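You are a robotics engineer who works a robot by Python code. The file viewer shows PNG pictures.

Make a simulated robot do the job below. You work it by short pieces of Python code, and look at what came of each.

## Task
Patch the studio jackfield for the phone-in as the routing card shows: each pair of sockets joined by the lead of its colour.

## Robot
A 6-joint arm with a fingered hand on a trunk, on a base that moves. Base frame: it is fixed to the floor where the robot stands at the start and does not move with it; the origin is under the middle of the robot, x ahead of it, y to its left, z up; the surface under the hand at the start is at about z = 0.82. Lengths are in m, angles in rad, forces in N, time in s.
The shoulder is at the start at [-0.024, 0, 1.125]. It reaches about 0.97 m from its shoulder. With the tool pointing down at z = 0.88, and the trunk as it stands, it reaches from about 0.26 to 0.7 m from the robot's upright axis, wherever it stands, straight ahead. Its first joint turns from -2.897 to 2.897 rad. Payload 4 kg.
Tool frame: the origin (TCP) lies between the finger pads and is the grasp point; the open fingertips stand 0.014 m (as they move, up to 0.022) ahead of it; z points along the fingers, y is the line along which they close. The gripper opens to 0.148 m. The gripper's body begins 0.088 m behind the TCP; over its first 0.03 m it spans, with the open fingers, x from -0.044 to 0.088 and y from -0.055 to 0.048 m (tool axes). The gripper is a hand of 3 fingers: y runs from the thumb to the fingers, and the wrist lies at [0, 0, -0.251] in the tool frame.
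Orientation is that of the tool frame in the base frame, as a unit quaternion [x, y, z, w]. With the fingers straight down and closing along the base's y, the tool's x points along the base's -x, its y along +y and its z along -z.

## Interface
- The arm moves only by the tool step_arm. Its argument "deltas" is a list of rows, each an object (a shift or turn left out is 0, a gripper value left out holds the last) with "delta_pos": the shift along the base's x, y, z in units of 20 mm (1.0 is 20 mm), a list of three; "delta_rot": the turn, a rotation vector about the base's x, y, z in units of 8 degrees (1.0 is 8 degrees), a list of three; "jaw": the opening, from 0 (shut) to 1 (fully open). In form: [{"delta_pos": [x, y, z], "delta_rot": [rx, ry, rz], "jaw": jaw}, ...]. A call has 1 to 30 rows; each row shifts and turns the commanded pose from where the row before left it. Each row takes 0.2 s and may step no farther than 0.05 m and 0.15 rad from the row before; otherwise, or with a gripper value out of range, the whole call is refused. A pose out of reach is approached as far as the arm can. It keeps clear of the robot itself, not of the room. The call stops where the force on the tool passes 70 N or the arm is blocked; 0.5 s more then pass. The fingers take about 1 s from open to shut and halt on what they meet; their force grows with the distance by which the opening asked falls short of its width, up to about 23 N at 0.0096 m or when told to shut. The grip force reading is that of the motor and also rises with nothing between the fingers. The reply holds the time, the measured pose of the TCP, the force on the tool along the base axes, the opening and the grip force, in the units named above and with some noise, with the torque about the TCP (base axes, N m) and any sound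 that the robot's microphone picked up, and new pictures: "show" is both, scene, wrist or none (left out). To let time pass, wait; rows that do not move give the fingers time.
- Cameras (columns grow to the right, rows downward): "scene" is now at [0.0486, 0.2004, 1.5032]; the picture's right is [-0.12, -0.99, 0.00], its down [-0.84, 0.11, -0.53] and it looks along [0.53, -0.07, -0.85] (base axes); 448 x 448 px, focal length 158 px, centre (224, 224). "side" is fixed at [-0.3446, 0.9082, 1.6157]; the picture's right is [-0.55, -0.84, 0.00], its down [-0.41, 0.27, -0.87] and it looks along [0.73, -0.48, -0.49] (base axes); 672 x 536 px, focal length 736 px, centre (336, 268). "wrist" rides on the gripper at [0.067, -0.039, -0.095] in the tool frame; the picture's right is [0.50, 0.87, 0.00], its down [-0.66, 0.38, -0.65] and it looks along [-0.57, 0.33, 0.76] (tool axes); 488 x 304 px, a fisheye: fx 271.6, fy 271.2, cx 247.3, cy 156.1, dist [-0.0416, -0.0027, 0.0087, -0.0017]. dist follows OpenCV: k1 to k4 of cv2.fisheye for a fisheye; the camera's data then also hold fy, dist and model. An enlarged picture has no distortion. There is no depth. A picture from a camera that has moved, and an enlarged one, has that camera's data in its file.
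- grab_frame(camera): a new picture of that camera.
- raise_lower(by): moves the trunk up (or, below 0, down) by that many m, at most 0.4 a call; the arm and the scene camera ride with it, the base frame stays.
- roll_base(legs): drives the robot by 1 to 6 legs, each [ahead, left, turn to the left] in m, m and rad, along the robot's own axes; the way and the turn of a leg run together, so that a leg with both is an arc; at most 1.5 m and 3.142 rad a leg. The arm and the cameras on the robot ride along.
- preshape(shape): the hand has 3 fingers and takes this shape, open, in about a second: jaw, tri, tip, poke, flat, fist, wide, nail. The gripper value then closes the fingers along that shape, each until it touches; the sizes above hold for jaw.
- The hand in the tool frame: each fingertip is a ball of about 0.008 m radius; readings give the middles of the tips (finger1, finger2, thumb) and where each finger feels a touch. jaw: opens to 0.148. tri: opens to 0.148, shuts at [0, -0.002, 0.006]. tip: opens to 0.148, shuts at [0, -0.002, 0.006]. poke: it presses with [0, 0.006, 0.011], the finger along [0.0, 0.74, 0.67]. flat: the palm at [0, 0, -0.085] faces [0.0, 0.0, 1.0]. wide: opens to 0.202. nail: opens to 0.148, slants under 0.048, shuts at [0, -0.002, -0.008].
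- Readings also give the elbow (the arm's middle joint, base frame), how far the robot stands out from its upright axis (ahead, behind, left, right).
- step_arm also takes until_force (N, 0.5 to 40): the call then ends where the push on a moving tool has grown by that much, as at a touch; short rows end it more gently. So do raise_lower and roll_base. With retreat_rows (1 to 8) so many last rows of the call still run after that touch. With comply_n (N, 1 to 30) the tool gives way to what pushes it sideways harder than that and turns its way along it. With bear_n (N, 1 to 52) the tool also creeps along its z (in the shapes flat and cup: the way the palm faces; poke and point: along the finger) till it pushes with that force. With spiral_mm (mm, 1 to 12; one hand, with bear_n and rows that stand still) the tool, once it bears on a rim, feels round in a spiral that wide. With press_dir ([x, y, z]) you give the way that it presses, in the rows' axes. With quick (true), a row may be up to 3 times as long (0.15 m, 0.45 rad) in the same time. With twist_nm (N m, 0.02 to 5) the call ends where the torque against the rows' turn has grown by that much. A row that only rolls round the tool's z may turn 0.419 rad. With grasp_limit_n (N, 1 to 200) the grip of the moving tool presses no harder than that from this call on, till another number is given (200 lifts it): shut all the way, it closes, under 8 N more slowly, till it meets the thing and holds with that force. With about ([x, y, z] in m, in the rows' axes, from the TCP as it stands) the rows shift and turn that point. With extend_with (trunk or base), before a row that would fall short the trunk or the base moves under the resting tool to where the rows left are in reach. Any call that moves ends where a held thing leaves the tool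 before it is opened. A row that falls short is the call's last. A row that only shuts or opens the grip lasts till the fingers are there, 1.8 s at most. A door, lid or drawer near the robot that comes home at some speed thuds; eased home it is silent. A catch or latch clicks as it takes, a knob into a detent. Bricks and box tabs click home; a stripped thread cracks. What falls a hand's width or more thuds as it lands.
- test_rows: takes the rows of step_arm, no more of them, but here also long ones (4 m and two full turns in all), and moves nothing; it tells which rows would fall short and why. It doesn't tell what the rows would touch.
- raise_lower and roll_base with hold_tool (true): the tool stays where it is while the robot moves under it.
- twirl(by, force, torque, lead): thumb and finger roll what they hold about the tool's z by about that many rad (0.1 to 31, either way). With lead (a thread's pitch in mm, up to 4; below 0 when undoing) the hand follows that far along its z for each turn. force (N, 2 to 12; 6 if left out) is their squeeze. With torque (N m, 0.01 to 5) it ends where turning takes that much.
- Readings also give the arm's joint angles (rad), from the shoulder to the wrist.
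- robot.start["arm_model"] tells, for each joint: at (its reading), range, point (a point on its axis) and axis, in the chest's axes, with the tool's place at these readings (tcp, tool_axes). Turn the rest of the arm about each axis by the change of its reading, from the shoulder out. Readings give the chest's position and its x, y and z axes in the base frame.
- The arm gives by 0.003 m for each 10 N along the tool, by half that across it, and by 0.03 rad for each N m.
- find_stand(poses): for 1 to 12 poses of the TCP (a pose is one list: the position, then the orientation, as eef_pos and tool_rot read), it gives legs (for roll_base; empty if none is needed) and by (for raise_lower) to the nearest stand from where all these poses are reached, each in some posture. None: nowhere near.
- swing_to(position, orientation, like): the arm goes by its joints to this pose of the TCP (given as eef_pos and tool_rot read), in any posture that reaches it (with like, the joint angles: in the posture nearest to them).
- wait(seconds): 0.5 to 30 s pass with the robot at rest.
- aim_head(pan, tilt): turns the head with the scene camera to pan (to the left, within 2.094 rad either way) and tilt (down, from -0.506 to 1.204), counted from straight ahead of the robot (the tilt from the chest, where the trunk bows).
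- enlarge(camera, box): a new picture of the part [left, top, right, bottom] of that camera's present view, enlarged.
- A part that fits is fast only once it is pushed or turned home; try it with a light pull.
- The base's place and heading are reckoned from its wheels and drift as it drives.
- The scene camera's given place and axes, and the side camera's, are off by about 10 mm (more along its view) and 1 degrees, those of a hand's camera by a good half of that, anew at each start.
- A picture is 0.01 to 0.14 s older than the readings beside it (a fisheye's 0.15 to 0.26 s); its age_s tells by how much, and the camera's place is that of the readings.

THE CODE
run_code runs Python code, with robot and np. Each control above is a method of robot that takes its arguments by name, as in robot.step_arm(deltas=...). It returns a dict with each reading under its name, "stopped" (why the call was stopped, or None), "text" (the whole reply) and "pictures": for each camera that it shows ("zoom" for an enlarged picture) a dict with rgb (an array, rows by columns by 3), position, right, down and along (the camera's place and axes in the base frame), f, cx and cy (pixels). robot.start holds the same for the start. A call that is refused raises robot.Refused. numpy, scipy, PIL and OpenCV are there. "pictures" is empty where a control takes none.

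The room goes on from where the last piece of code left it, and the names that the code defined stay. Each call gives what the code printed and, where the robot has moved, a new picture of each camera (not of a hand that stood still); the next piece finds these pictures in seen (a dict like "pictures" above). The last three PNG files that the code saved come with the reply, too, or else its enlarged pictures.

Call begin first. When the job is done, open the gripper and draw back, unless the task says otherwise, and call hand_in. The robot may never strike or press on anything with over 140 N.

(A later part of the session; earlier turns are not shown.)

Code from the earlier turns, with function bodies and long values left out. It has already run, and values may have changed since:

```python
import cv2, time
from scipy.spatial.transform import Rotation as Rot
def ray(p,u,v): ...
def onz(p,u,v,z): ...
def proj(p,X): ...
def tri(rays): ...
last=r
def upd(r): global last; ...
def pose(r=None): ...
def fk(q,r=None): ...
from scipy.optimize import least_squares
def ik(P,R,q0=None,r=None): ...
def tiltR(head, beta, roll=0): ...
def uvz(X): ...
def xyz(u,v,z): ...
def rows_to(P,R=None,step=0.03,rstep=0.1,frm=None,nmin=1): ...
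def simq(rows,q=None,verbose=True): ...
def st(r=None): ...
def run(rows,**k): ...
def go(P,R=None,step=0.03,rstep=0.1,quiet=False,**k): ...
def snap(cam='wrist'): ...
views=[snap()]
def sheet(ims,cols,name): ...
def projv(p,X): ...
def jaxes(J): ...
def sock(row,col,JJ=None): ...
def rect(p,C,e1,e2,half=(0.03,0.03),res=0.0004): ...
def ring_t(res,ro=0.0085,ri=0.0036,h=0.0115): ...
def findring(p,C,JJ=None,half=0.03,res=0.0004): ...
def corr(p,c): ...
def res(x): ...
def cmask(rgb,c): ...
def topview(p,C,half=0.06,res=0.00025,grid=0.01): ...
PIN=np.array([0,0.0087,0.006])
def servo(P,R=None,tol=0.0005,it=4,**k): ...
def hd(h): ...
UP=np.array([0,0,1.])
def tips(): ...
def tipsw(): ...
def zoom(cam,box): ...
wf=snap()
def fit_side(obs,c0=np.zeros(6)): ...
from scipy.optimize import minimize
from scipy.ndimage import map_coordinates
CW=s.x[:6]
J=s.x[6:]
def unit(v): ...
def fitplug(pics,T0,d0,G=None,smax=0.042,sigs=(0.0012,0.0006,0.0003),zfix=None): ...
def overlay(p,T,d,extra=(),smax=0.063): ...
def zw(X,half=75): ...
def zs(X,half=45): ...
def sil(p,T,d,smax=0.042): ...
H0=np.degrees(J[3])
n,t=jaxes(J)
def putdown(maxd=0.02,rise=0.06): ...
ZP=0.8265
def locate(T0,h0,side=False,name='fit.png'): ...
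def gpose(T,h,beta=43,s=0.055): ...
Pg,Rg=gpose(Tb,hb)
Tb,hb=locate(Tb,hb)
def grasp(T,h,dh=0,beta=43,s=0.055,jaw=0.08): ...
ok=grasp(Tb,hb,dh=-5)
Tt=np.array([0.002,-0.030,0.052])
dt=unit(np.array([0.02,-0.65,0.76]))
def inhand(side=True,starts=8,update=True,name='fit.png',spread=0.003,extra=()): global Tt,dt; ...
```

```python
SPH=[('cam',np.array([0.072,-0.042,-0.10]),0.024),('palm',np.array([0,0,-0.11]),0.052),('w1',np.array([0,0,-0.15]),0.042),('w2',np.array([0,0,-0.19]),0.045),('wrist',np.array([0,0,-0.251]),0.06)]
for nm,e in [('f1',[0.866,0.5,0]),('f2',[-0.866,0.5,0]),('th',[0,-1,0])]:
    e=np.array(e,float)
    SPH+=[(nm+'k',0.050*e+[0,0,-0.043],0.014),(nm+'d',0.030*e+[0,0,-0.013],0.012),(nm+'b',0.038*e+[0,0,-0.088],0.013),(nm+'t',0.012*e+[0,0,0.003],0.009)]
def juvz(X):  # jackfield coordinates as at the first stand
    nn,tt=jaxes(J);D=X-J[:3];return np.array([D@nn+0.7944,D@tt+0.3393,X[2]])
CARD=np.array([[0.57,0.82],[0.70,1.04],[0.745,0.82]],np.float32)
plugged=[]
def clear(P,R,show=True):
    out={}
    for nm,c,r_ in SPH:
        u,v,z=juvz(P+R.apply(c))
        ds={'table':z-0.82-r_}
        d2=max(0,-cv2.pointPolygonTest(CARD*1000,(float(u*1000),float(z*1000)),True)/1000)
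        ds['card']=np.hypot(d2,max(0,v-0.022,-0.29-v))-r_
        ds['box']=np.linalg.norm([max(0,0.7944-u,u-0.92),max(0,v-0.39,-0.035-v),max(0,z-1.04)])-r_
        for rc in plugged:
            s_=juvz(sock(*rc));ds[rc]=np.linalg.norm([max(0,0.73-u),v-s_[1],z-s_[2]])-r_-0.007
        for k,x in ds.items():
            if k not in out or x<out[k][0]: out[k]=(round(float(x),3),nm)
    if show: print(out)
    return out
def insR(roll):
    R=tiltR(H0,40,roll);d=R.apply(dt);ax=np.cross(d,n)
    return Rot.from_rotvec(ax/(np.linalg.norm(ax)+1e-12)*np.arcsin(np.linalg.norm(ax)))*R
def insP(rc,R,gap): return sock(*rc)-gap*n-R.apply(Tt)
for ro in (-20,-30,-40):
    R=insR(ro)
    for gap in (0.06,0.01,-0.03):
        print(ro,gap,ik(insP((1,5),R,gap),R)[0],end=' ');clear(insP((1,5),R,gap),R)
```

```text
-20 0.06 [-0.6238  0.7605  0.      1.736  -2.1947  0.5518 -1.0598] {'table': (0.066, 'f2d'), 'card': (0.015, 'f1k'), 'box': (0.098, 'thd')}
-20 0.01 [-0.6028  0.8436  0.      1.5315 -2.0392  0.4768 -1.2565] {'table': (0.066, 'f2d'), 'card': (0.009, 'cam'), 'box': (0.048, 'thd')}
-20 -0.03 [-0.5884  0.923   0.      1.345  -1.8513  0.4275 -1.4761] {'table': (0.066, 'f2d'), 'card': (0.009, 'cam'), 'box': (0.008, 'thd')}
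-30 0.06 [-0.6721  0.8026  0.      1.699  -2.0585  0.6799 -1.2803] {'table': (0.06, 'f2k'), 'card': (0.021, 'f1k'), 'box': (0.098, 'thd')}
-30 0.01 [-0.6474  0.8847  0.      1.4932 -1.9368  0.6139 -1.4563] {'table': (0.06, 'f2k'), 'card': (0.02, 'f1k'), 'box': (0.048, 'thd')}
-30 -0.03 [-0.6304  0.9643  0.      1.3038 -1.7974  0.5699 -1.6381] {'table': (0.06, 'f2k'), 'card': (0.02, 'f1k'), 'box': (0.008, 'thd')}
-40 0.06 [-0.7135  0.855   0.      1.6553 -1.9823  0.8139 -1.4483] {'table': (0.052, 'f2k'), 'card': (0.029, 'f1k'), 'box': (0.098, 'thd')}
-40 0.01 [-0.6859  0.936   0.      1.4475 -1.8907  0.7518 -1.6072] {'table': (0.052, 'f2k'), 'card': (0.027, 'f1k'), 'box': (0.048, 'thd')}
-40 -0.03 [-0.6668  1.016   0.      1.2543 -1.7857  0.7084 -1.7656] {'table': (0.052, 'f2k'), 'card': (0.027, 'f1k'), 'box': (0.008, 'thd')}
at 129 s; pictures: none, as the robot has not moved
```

```python
def pathclear(rows):
    p,R=pose();best={}
    for rw in rows:
        p=p+np.array(rw.get('delta_pos',[0,0,0]))*0.02;R=Rot.from_rotvec(np.array(rw.get('delta_rot',[0,0,0]))*np.radians(8))*R
        for k,x in clear(p,R,False).items():
            if k not in best or x[0]<best[k][0]: best[k]=x
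    print('path clearance',best);return min(x[0] for x in best.values())
RC=(1,5);ROLL=-30
R=insR(ROLL);P1=insP(RC,R,0.10)+0.02*t;P2=insP(RC,R,0.012)
rows=rows_to(P1,R,step=0.012,rstep=0.06)+rows_to(P2,R,step=0.012,frm=(P1,R))
m=pathclear(rows);o=simq(rows,verbose=False)
if m>0.005 and o[:,-1].max()<1e-3:
    run(rows+[{}]);st();tips()
    pics,T,d=inhand(extra=[sock(*RC)])
    for q in pics:
        f=findring(q,sock(*RC),half=0.016);print(None if f is None else (round(f[1],2),uvz(f[2]-sock(*RC))*1000))
    print('tip-socket mm',uvz(T-sock(*RC))*1000)
```

```text
path clearance {'table': (0.025, 'f2d'), 'card': (0.02, 'f1k'), 'box': (0.05, 'thd')}
uvz [0.7193 0.0924 0.9063] F(uvz) [ 0.2  0.7 -0.6] w 0.016 gf 9.9 q [-0.653, 0.883, 0.0, 1.504, -1.937, 0.625, -1.449] stop None
   > touch: [[0.0084, 0.0049, 0.0055], [-0.0064, 0.0056, 0.0056], [0.0011, -0.003, 0.0067]]
w 0.016 gf 9.9 tips [[0.0129, 0.0056, 0.0047], [-0.0122, 0.0036, 0.0036], [0.0, -0.0082, 0.002]] r [0.0141 0.0127 0.0082]
tip tool [ 0.0021 -0.0289  0.0568] d tool [ 0.0394 -0.574   0.8179] | tip uvz [0.7812 0.0849 0.8949] d uvz [ 0.9967 -0.055  -0.0601] cost -2.71
(np.float32(0.93), array([-0.    ,  0.354 ,  2.3428]))
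(np.float32(0.91), array([0.    , 0.1499, 0.0983]))
tip-socket mm [-12.8217   0.7572  -2.9683]
at 133 s; pictures: scene, wrist, side, fit.png
```

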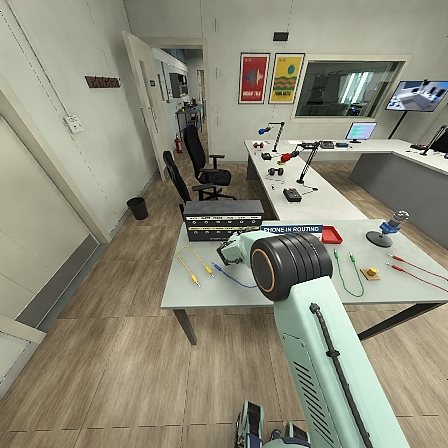

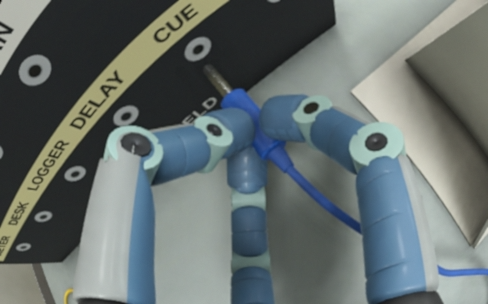

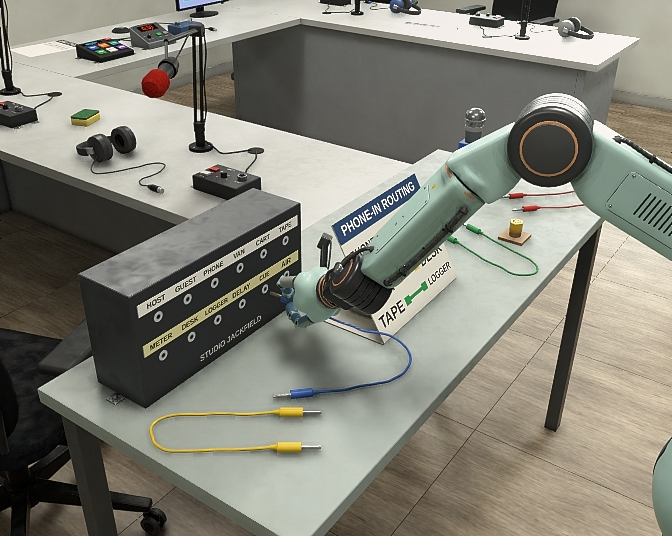

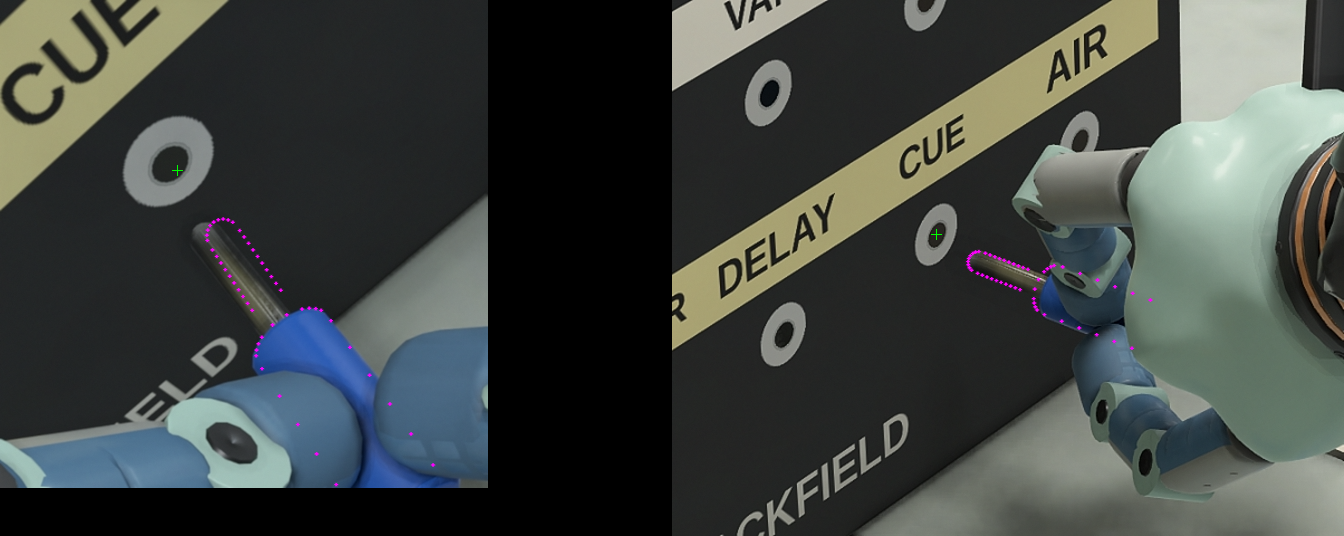

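```python
def ringoff(show=True):
    # translation of the wrist camera that makes the seen rings agree with the model
    w=corr(snap(),CW);ob=[]
    for row in (0,1):
        for col in range(1,7):
            if (row,col) in plugged: continue
            f=findring(w,sock(row,col),half=0.02)
            if f and f[1]>0.88 and 10<f[0][0]<478 and 10<f[0][1]<294: ob.append(((row,col),f[0]))
    def f(x): return np.r_[np.concatenate([projv(w,sock(*rc)-x)-uv for rc,uv in ob])/0.3,x/0.004]
    if not ob: print('no rings');return np.zeros(3)
    s=least_squares(f,np.zeros(3),loss='soft_l1')
    if show: print('rings',[o[0] for o in ob],'hand offset mm',(uvz(s.x)*1000).round(2),'rms px',(0.3*np.sqrt(np.mean(s.fun[:-3]**2))).round(2))
    return s.x
def carry(pic,frm,to):
    q=dict(pic);M=to[1]*frm[1].inv();q['position']=to[0]+M.apply(pic['position']-frm[0])
    for k in ('right','down','along'): q[k]=M.apply(pic[k])
    return q
Tt=np.array([0.0032,-0.0278,0.0538]);dt=unit(np.array([0.0251,-0.6377,0.7699]))
def check(rc,name='fit.png',side=True):
    dl=ringoff();p,R=pose();T=p+dl+R.apply(Tt);d=R.apply(dt)
    a=zw(T-dl-0.008*d,55);a['position']=a['position']+dl
    ims=[overlay(a,T,d,[sock(*rc)],0.04)]
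    if side: b=zs(T-0.005*d,30);ims.append(overlay(b,T,d,[sock(*rc)],0.04))
    sheet(ims,2,name);e=T-sock(*rc)
    print('tip-socket mm',(uvz(e)*1000).round(1),'d',uvz(d).round(3));return e,dl
e,dl=check(RC)
```

```text
rings [(0, 4), (1, 1), (1, 2), (1, 3), (1, 5)] hand offset mm [-0.69  0.01 -1.25] rms px 0.34
tip-socket mm [-16.5   0.3  -2.7] d [ 1.    -0.002  0.001]
at 134 s; pictures: scene, wrist, side, fit.png
```

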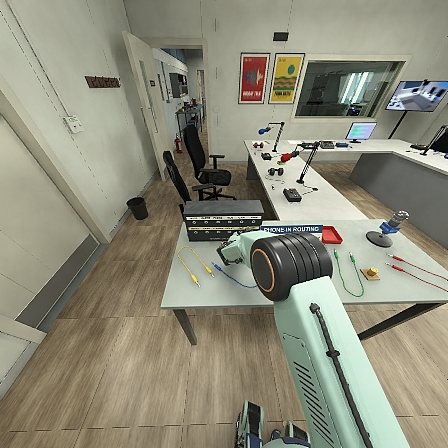

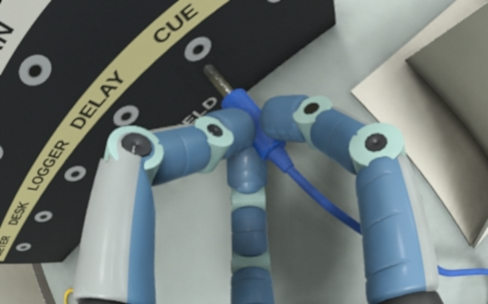

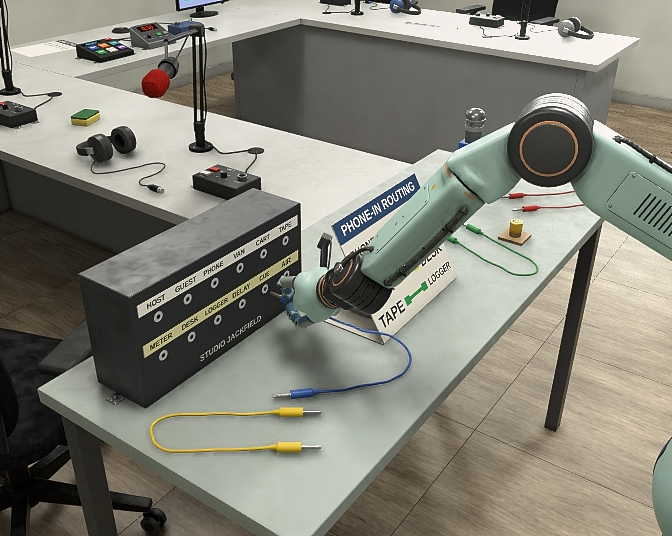

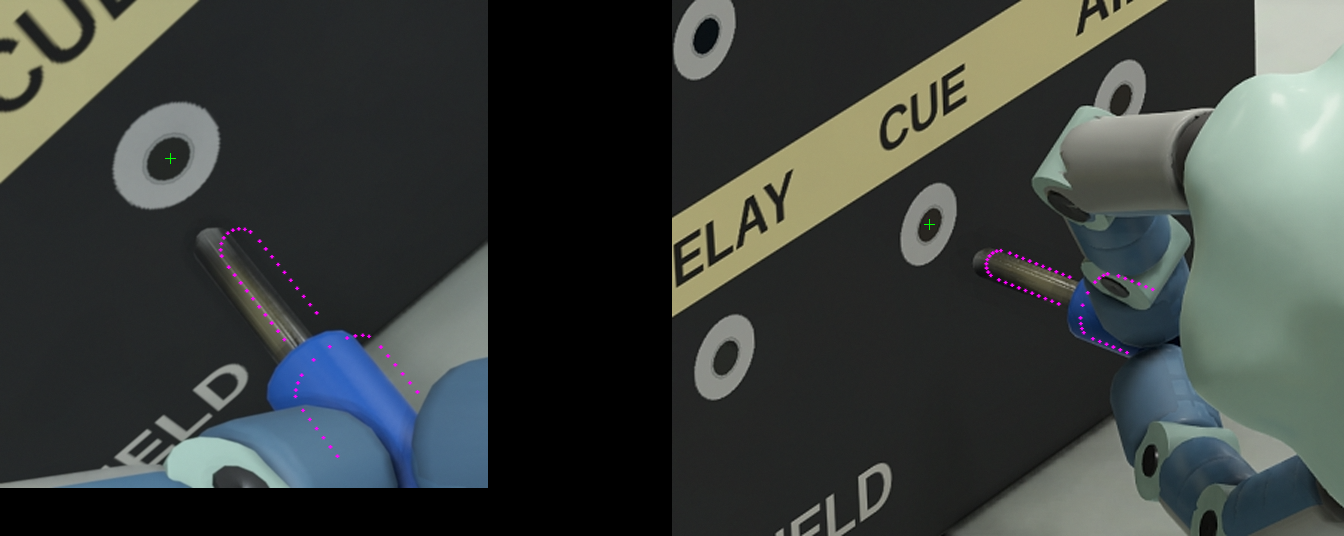

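```python
def camtool(v,pr=None):
    p,R=pr or v['eef'];return R.inv().apply(v['position']-p),R.inv().apply(v['along']),R.inv().apply(v['right'])
for v in views+[wf]: print(*camtool(v))
for i in range(3):
    v=snap();print('now',*camtool(v),v['eef'][0])
print(last['tool_rot'],projv(corr(v,CW),v['eef'][0]+v['eef'][1].apply(Tt)))
```

```text
[ 0.067  -0.0391 -0.0931] [-0.5652  0.3254  0.758 ] [0.4996 0.8663 0.0007]
[ 0.0664 -0.0379 -0.093 ] [-0.5686  0.3261  0.7552] [0.4993 0.8664 0.0019]
[ 0.0669 -0.0386 -0.0936] [-0.566   0.3262  0.757 ] [ 0.4988  0.8666 -0.0005]
[ 0.0669 -0.0376 -0.0929] [-0.567   0.3269  0.7561] [0.4996 0.8663 0.0001]
[ 0.0662 -0.038  -0.0939] [-0.5684  0.3259  0.7554] [0.4983 0.8671 0.0009]
[ 0.0675 -0.0399 -0.0951] [-0.5667  0.3283  0.7557] [ 0.5003  0.8658 -0.0009]
[ 0.0673 -0.0392 -0.0925] [-0.5668  0.3274  0.756 ] [0.5013 0.8652 0.0012]
[ 0.0664 -0.0384 -0.0933] [-0.5651  0.3288  0.7567] [ 0.5013  0.8653 -0.0016]
[ 0.0678 -0.0375 -0.0946] [-0.5666  0.3269  0.7564] [0.5001 0.866  0.0003]
now [ 0.0669 -0.04   -0.0934] [-0.5666  0.327   0.7564] [ 0.4998  0.8661 -0.0001] [0.6348 0.3501 0.9066]
now [ 0.067  -0.0399 -0.0934] [-0.5665  0.327   0.7564] [ 0.4998  0.8661 -0.0001] [0.6348 0.3502 0.9066]
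now [ 0.0669 -0.04   -0.0934] [-0.5665  0.327   0.7564] [ 0.4998  0.8661 -0.0001] [0.6348 0.3501 0.9066]
[0.791, -0.392, 0.421, -0.207] [213.0613  66.6987]
at 135 s; pictures: scene, wrist, side
```

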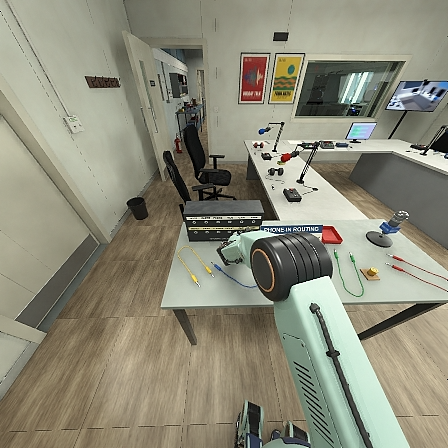

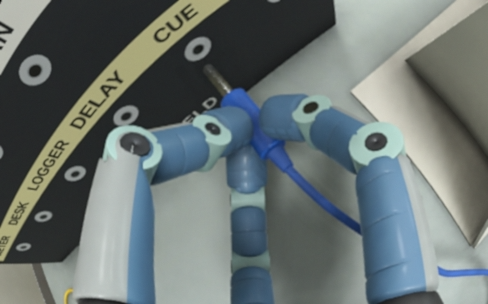

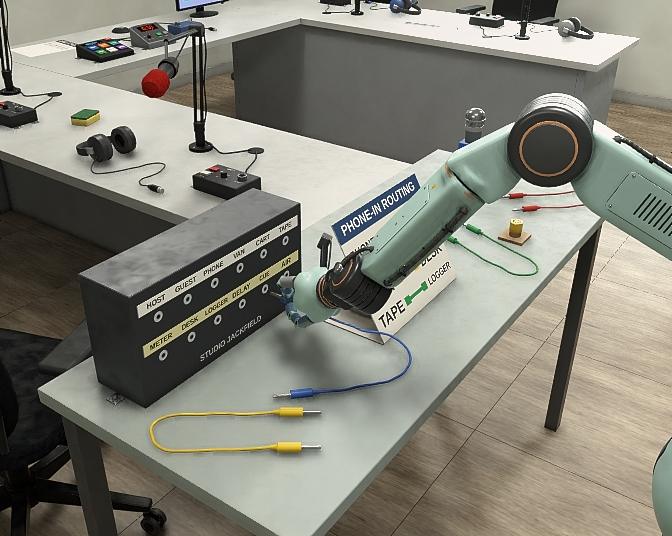

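```python
allv=views+[wf,v]
CT=np.mean([camtool(v)[0] for v in allv],0)
MT=Rot.from_matrix([ (v['eef'][1].inv()*Rot.from_matrix(np.array([v['right'],v['down'],v['along']]).T)).as_matrix() for v in allv]).mean()
def campose(raw=None):
    raw=raw or robot.grab_frame(camera='wrist')['pictures']['wrist']
    R=Rot.from_matrix(np.array([raw['right'],raw['down'],raw['along']]).T)*MT.inv()
    return raw['position']-R.apply(CT),R
def fitshift(pics,T0,d,sigs=(0.0015,0.0007,0.0003),wpin=0.3):
    x=np.zeros(3);wt=np.array(([wpin]*10+[1]*6)*2+[wpin]*9+[1]*10)
    for sg in sigs:
        ims=[cv2.GaussianBlur(np.sqrt(p['rgb'].astype(np.float32)),(0,0),max(0.7,sg*0.7*p['f']/((T0-p['position'])@p['along']))) for p in pics]
        def cost(x):
            c=0
            for p,im in zip(pics,ims):
                X,N=sil(p,T0+x*1e-3,d,0.038);a=projv(p,X+sg*N)-0.5;b=projv(p,X-sg*N)-0.5
                D=np.array([map_coordinates(im[...,i],a[:,::-1].T,order=1)-map_coordinates(im[...,i],b[:,::-1].T,order=1) for i in range(3)])
                c-=np.sum(wt*np.sqrt(np.linalg.norm(D,axis=0)+0.3))/wt.sum()
            return c+0.002*x@x
        x=minimize(cost,x,method='Nelder-Mead',options=dict(initial_simplex=np.vstack([x,x+np.eye(3)*sg*1500]),xatol=0.02,fatol=1e-4)).x
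    return T0+x*1e-3
def check(rc,name='fit.png',side=True,refit=False):
    global Tt
    dl=ringoff();p,R=campose();T=p+dl+R.apply(Tt);d=R.apply(dt)
    a=zw(T-dl-0.010*d,55);a['position']=a['position']+dl
    pics=[a]+([zs(T-0.005*d,30)] if side else [])
    if refit:
        T2=fitshift(pics,T,d);print('refit shift mm',uvz(T2-T)*1000);T=T2;Tt=R.inv().apply(T-p-dl);print('Tt',Tt)
    sheet([overlay(q,T,d,[sock(*rc)],0.04) for q in pics],2,name);e=T-sock(*rc)
    print('tip-socket mm',(uvz(e)*1000).round(1),'d',uvz(d).round(3));return e,dl
print(CT);e,dl=check(RC,refit=True)
```

```text
[ 0.0669 -0.0386 -0.0935]
rings [(0, 4), (1, 1), (1, 2), (1, 3), (1, 5)] hand offset mm [-0.73  0.03 -1.15] rms px 0.33
refit shift mm [ 2.1566  1.7662 -0.0665]
Tt [ 0.0017 -0.0298  0.055 ]
tip-socket mm [-13.4   2.6  -1.9] d [ 1.    -0.003  0.001]
at 136 s; pictures: scene, wrist, side, fit.png
```

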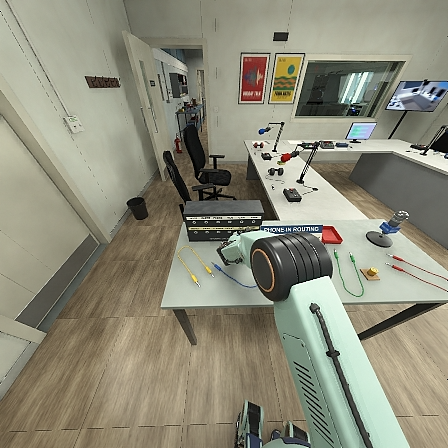

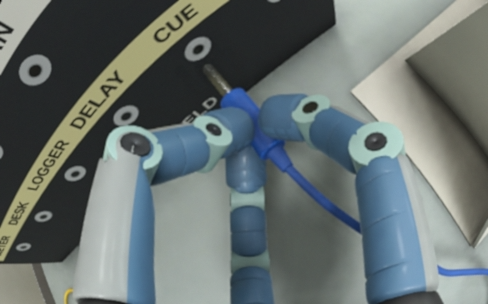

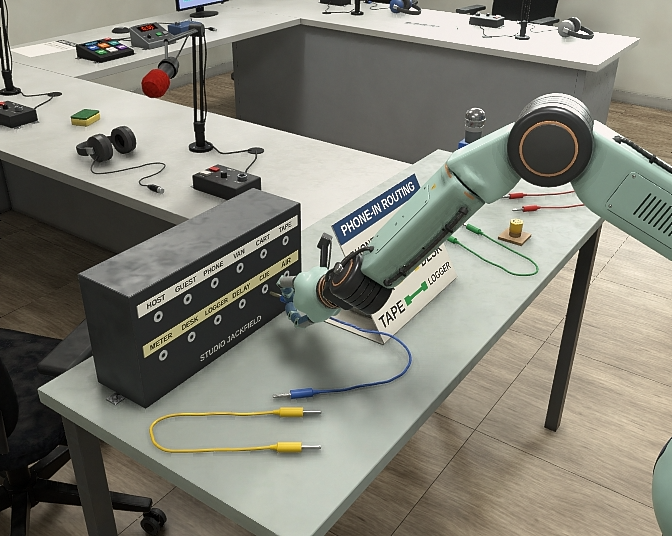

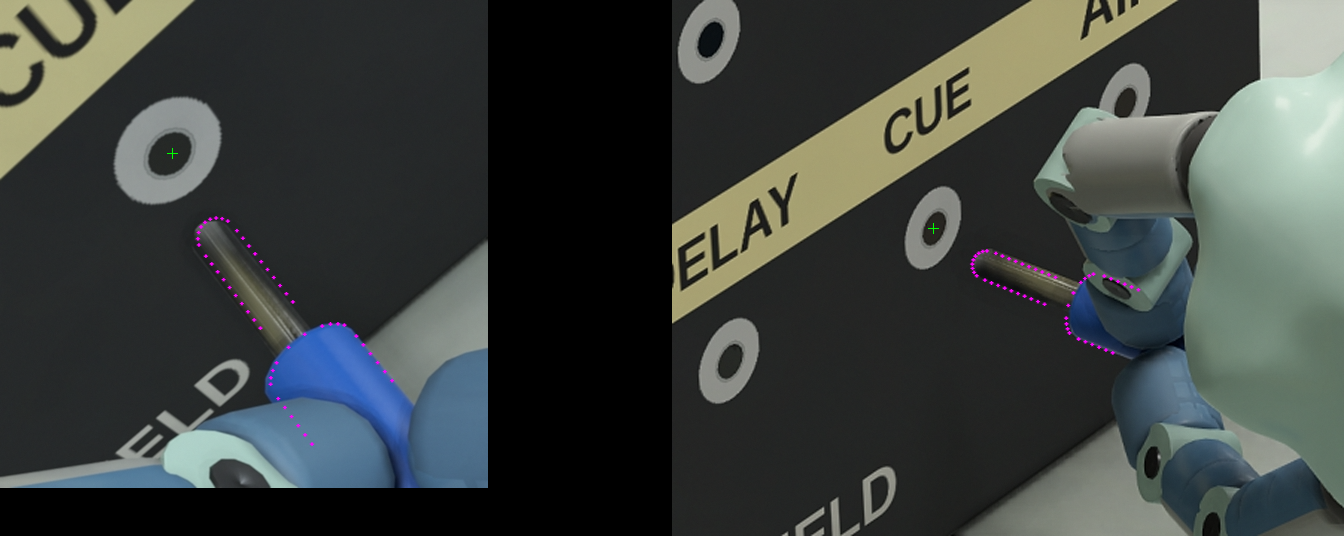

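```python
def rel(du=0,dv=0,dz=0,step=0.003,hold=2,**k):
    D=du*n+dv*t+dz*UP;N=int(max(1,np.ceil(np.linalg.norm(D)/step)))
    return run([{'delta_pos':(D/N/0.02).tolist()}]*N+[{}]*hold,**k)
rel(0.0094,-0.0026,0.0015);st()
e,dl=check(RC)
```

```text
uvz [0.7299 0.091  0.9076] F(uvz) [ 0.   0.1 -0.2] w 0.0156 gf 9.2 q [-0.646, 0.895, 0.0, 1.468, -1.918, 0.613, -1.482] stop None
   > touch: [[0.0073, 0.0052, 0.0052], [-0.0063, 0.0039, 0.005], [0.0015, -0.0035, 0.0055]]
rings [(0, 4), (1, 1), (1, 2), (1, 3), (1, 5)] hand offset mm [-0.3  -0.01 -1.43] rms px 0.38
tip-socket mm [-3.9  0.2 -1.1] d [ 1.    -0.002  0.002]
at 138 s; pictures: scene, wrist, side, fit.png
```

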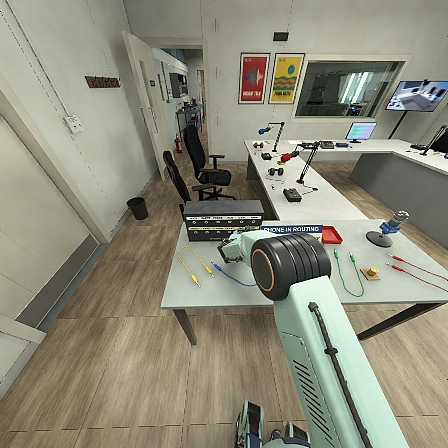

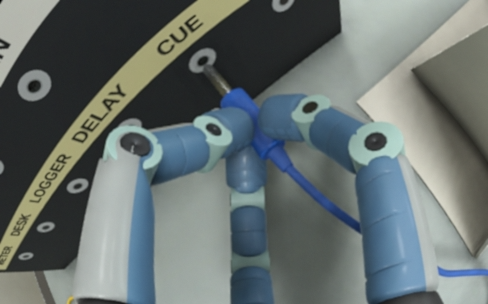

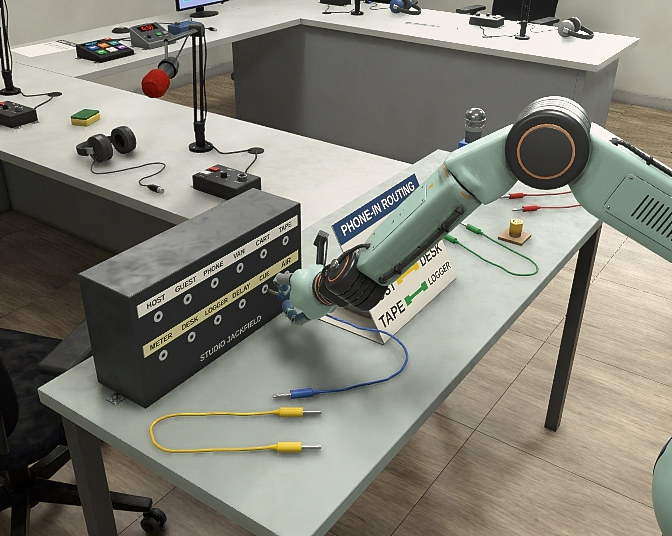

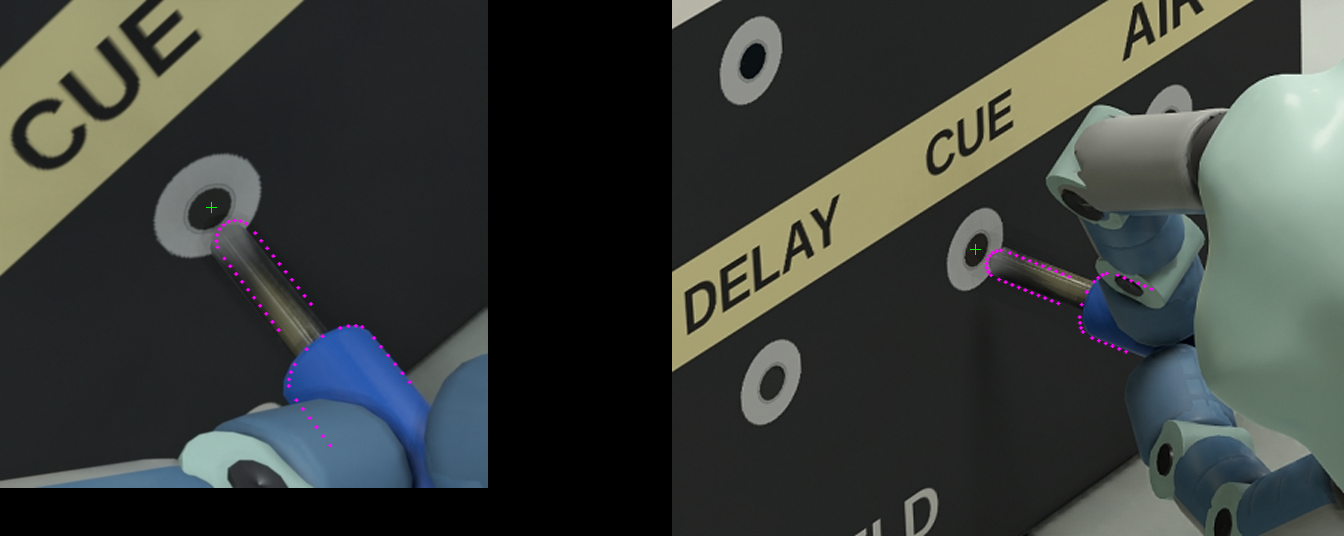

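```python
rel(0,-0.0003,0.0005,hold=1)
rel(0.016,step=0.0012,until_force=4);st();tips()
e,dl=check(RC)
```

```text
uvz [0.7445 0.0892 0.9108] F(uvz) [-1.6  0.1 -0.8] w 0.0157 gf 10.1 q [-0.637, 0.92, 0.0, 1.4, -1.864, 0.592, -1.553] stop None
   > touch: [[0.0079, 0.0047, 0.0047], [-0.0058, 0.0038, 0.0051], [0.0013, -0.001, 0.0056]]
w 0.0157 gf 10.1 tips [[0.0134, 0.0035, 0.0039], [-0.0109, 0.0035, 0.0035], [0.0002, -0.0081, 0.0019]] r [0.0138 0.0114 0.0081]
rings [(0, 4), (1, 2), (1, 6)] hand offset mm [-1.08  0.89 -1.59] rms px 0.33
tip-socket mm [10.6 -1.   1.4] d [ 1.    -0.003  0.001]
at 142 s; pictures: scene, wrist, side, fit.png
```

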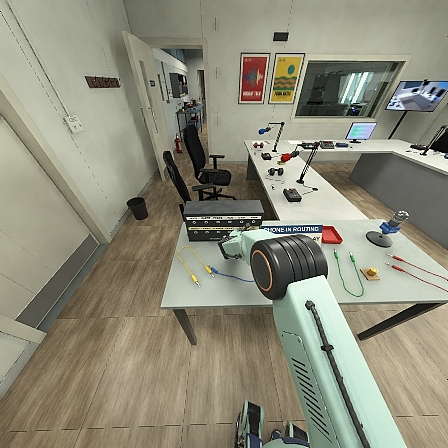

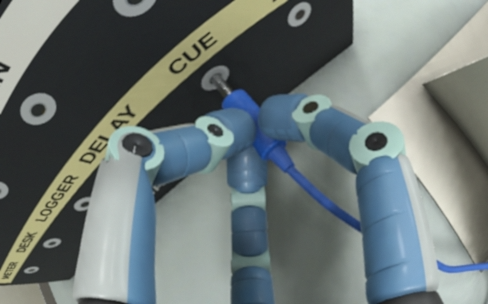

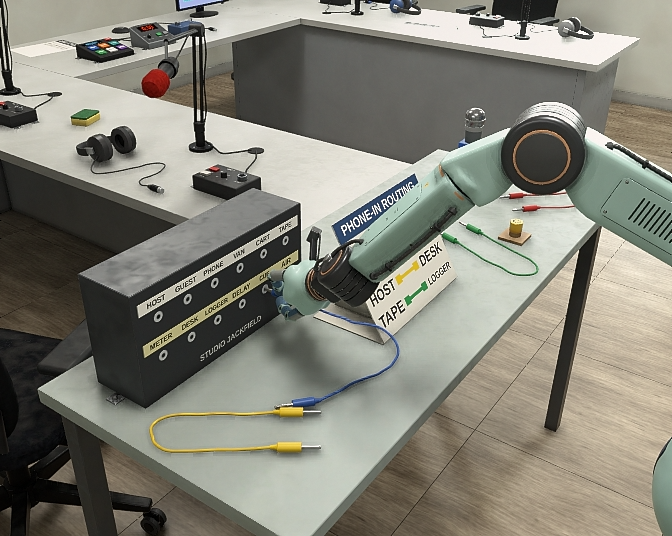

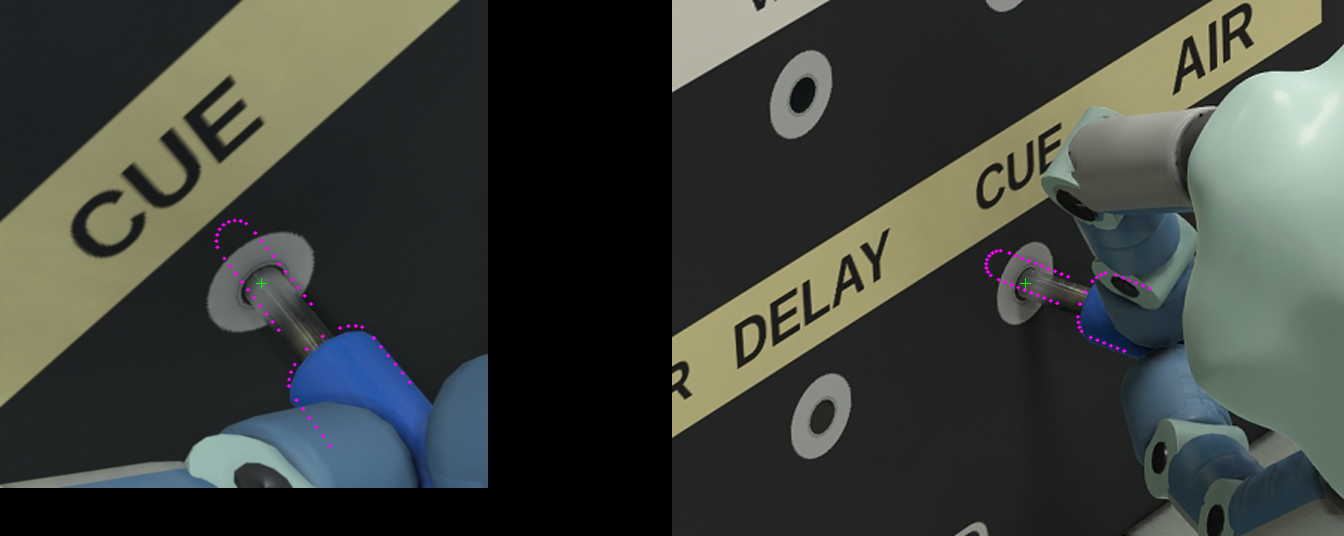

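```python
rel(0.022,0.0003,-0.0006,step=0.0012,until_force=8);st();tips()
e,dl=check(RC)
```

```text
STOPPED stopped in row 15: the held thing left the tool; the commanded pose is now the measured one
uvz [0.7594 0.0892 0.9102] F(uvz) [-1.5  0.7 -0.3] w 0.0157 gf 10.3 q [-0.632, 0.951, 0.0, 1.328, -1.81, 0.579, -1.621] stop stopped in row 15: the held thing left the tool; the commanded pose is now the measured one
   > touch: [[0.0069, 0.0056, 0.0091], [-0.0065, 0.0037, 0.0078], -]
   > stopped in row 15: the held thing left the tool; the commanded pose is now the measured one
w 0.0157 gf 10.3 tips [[0.011, 0.0033, 0.0029], [-0.0118, 0.0019, 0.0042], [0.0001, -0.0061, 0.0016]] r [0.0115 0.012  0.0061]
rings [(0, 4), (1, 2), (1, 6)] hand offset mm [-0.58  0.23 -0.68] rms px 0.39
tip-socket mm [25.1 -0.8  0.8] d [ 1.    -0.004  0.   ]
at 146 s; pictures: scene, wrist, side, fit.png
```

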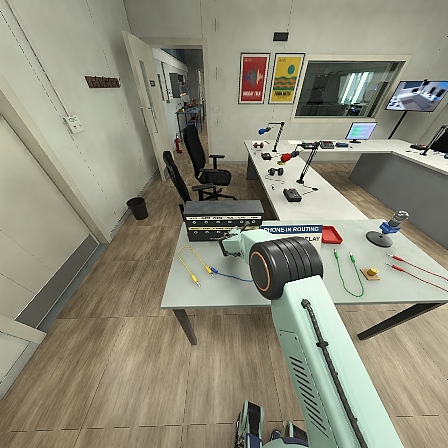

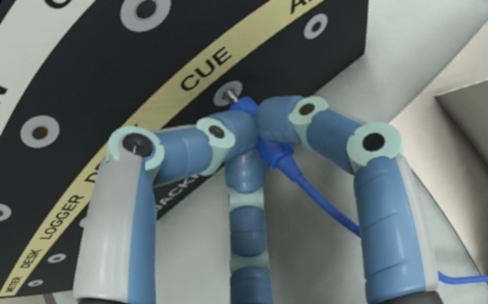

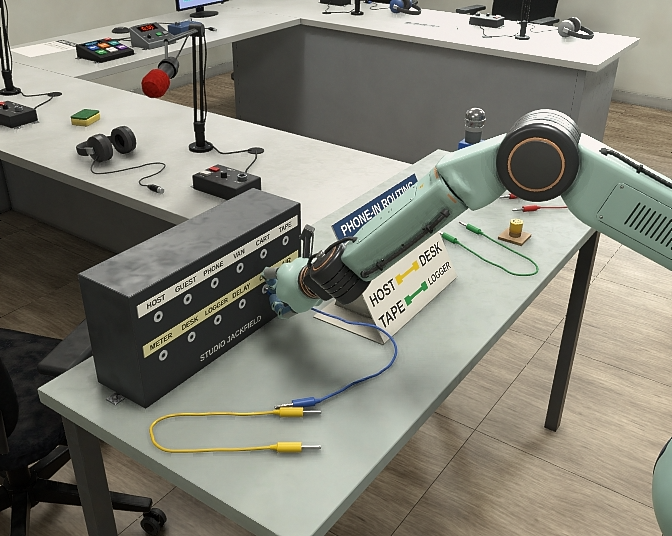

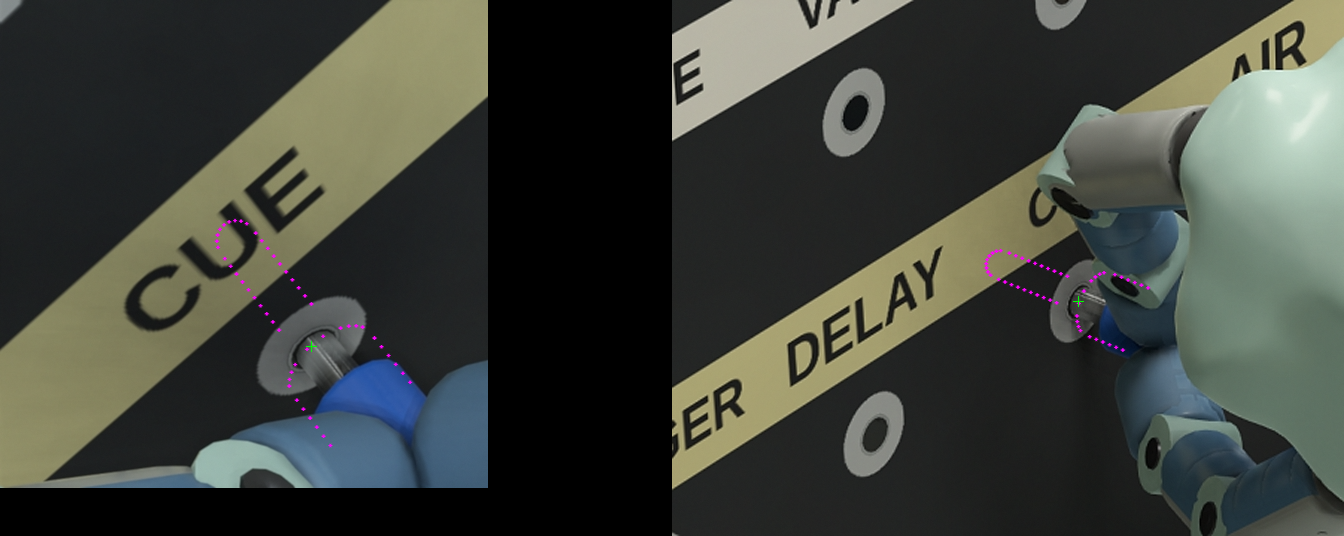

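```python
upd(robot.step_arm(deltas=[{'jaw':0.27},{},{},{}]));st()
G2=np.array([0,0.001,0.005])
def pushpose(rc,depth,beta,roll,s=0.056):
    R=tiltR(H0,beta,roll);return sock(*rc)+(depth-s)*n-R.apply(G2),R
for be,ro in [(28,-30),(28,-45),(32,-40)]:
    for dp in (0.019,0.032):
        P,R=pushpose(RC,dp,be,ro);print(be,ro,ik(P,R)[0],end=' ');clear(P,R)
def seatview(rc,depth,side=True,name='fit.png'):
    dl=ringoff();T=sock(*rc)+depth*n
    a=zw(T-dl-0.04*n,55);a['position']=a['position']+dl
    pics=[a]+([zs(T-0.04*n,30)] if side else [])
    sheet([overlay(q,T,n,[sock(*rc)],0.066) for q in pics],2,name);return dl
seatview(RC,0.019)
```

```text
uvz [0.7599 0.0891 0.9099] F(uvz) [-0.4  0.2 -0. ] w 0.0411 gf 0.1 q [-0.632, 0.953, 0.0, 1.326, -1.812, 0.578, -1.62] stop None
28 -30 [-0.6023  0.9668  0.      1.483  -2.3756  0.7115 -1.0743] {'table': (0.043, 'f2k'), 'card': (0.01, 'f1k'), 'box': (0.024, 'tht')}
28 -30 [-0.5974  0.9895  0.      1.4242 -2.3518  0.6836 -1.1101] {'table': (0.043, 'f2k'), 'card': (0.01, 'f1k'), 'box': (0.011, 'tht')}
28 -45 [-0.6413  1.0229  0.      1.4327 -2.2728  0.8489 -1.3664] {'table': (0.034, 'f2k'), 'card': (0.017, 'f1k'), 'box': (0.024, 'tht')}
28 -45 [-0.6357  1.0457  0.      1.3728 -2.2533  0.8224 -1.4018] {'table': (0.034, 'f2k'), 'card': (0.017, 'f1k'), 'box': (0.011, 'tht')}
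32 -40 [-0.6434  0.9994  0.      1.4095 -2.151   0.7661 -1.4016] {'table': (0.04, 'f2k'), 'card': (0.016, 'f1k'), 'box': (0.023, 'tht')}
32 -40 [-0.6378  1.0237  0.      1.348  -2.1238  0.7429 -1.4444] {'table': (0.04, 'f2k'), 'card': (0.016, 'f1k'), 'box': (0.01, 'tht')}
rings [(0, 4), (1, 6)] hand offset mm [-0.6   0.26 -0.67] rms px 0.19
at 148 s; pictures: scene, wrist, side, fit.png
```

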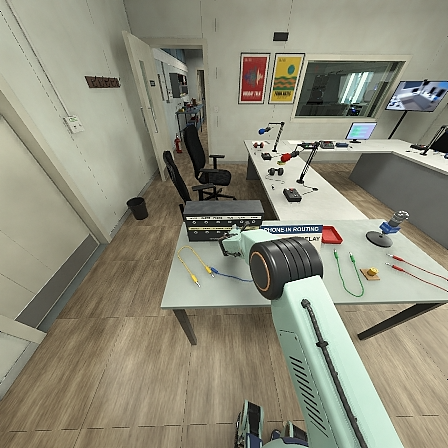

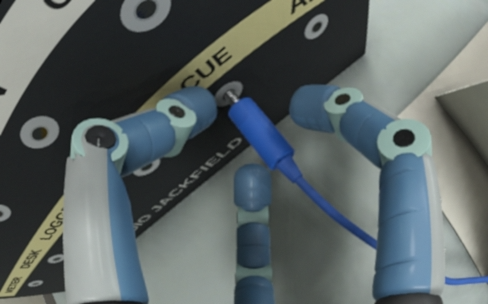

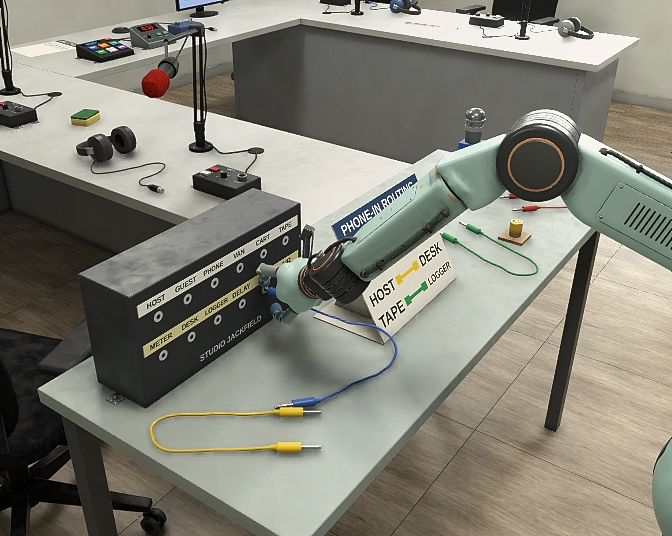

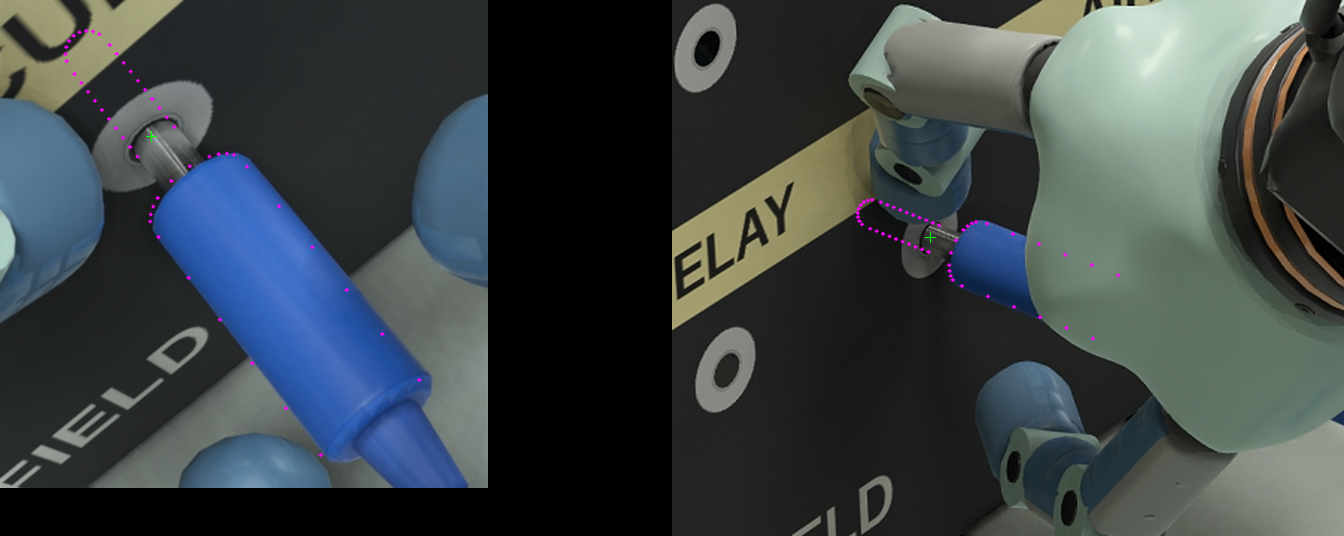

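```python
def cgo(P,R,step=0.006,rstep=0.04,**k):
    return run(rows_to(P,R,step,rstep,frm=campose())+[{}],**k)
P,R=pushpose(RC,0.019,32,-40);P=P-0.0008*UP
cgo(P-dl,R,until_force=5);st()
dl=ringoff();p,_=campose();print('err',uvz(p+dl-P)*1000)
upd(robot.step_arm(deltas=[{'jaw':0.17},{},{}]));st()
upd(robot.step_arm(deltas=[{'jaw':0.05},{},{},{}]));st();tips()
seatview(RC,0.019)
```

```text
uvz [0.7547 0.0863 0.8989] F(uvz) [-0.4  0.1 -0.1] w 0.0411 gf 0.1 q [-0.646, 1.004, 0.0, 1.395, -2.133, 0.761, -1.421] stop None
rings [(0, 4), (1, 2), (1, 6)] hand offset mm [-0.91  0.49 -2.21] rms px 0.14
err [-0.0213  1.0723 -0.61  ]
uvz [0.7548 0.0864 0.8989] F(uvz) [0.3 0.1 0. ] w 0.0242 gf 0.0 q [-0.646, 1.004, 0.0, 1.395, -2.133, 0.761, -1.421] stop None
uvz [0.7549 0.0875 0.9007] F(uvz) [1.1 0.7 1.6] w 0.0139 gf 14.1 q [-0.644, 1.004, 0.0, 1.396, -2.143, 0.761, -1.412] stop None
   > touch: [[0.0074, 0.0043, 0.0044], [-0.0062, 0.0038, 0.0042], [0.0001, -0.0118, 0.0092]]
w 0.0139 gf 14.1 tips [[0.0118, 0.0069, 0.0048], [-0.0108, 0.0067, 0.0058], [0.0004, -0.0148, 0.0056]] r [0.0137 0.0127 0.0148]
rings [(0, 4), (1, 2), (1, 3), (1, 6)] hand offset mm [-1.08  0.63 -1.57] rms px 0.25
at 154 s; pictures: scene, wrist, side, fit.png
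```

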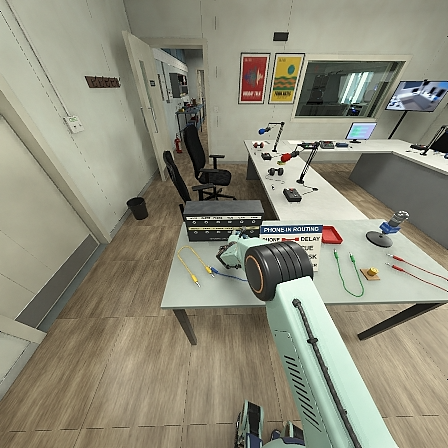

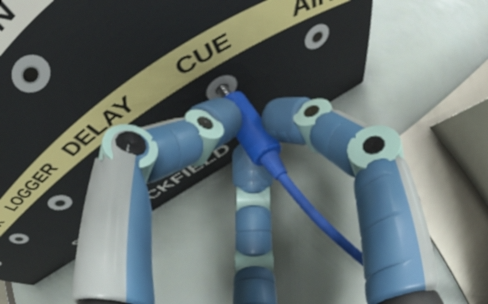

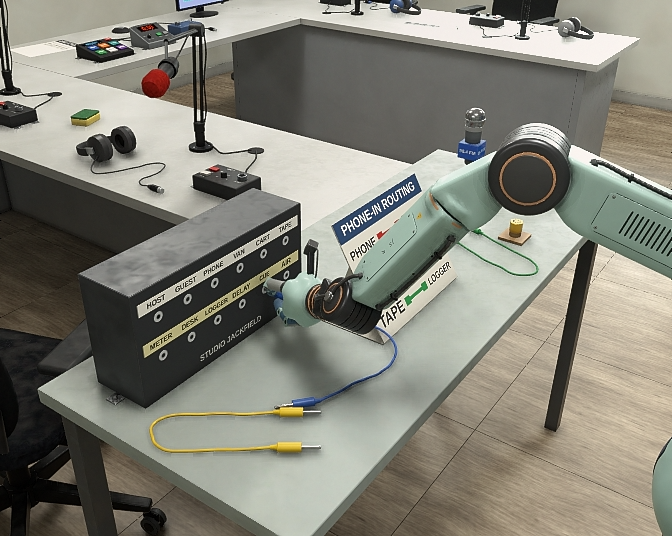

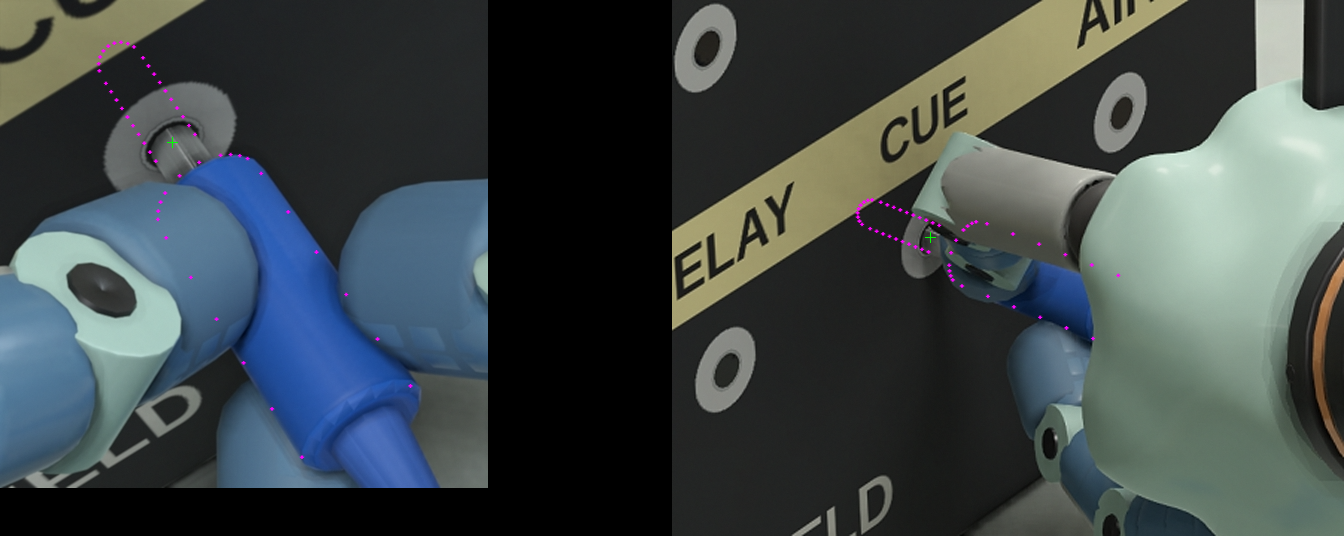

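```python
for i in range(4):
    rel(0.004,step=0.001,until_force=10);st()
    if last['stopped']: break
tips();seatview(RC,0.030)
```

```text
uvz [0.7558 0.0882 0.9021] F(uvz) [-6.4  1.4  2.9] w 0.0137 gf 15.4 q [-0.644, 1.009, 0.0, 1.386, -2.14, 0.759, -1.419] stop None
   > touch: [[0.0073, 0.0055, 0.0042], [-0.0059, 0.0057, 0.0045], [-0.0003, -0.01, 0.008]]
uvz [0.7579 0.0869 0.9011] F(uvz) [-10.7   0.7   2.8] w 0.0142 gf 14.9 q [-0.646, 1.012, 0.0, 1.375, -2.128, 0.754, -1.431] stop None
   > touch: [[0.0072, 0.0048, 0.004], [-0.007, 0.0046, 0.0047], [0.0005, -0.0085, 0.0076]]
uvz [0.7632 0.0875 0.9031] F(uvz) [-9.4  1.1  2.1] w 0.0145 gf 17.4 q [-0.642, 1.021, 0.0, 1.354, -2.121, 0.745, -1.445] stop None
   > touch: [[0.0071, 0.0048, 0.0044], [-0.0057, 0.0048, 0.0035], [-0.0008, -0.009, 0.0078]]
uvz [0.767  0.0877 0.9013] F(uvz) [-9.5  2.2  2.7] w 0.0145 gf 16.6 q [-0.641, 1.03, 0.0, 1.333, -2.112, 0.738, -1.459] stop None
   > touch: [[0.0068, 0.0053, 0.0038], [-0.0064, 0.0053, 0.0027], [-0.0003, -0.0102, 0.0079]]
   > heard: snap
w 0.0145 gf 16.6 tips [[0.0109, 0.0077, 0.0047], [-0.0096, 0.0064, 0.0048], [-0.0001, -0.0135, 0.004]] r [0.0133 0.0115 0.0135]
rings [(0, 4), (1, 2), (1, 3), (1, 6)] hand offset mm [-1.05  1.77 -0.92] rms px 0.2
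at 160 s; pictures: scene, wrist, side, fit.png
```

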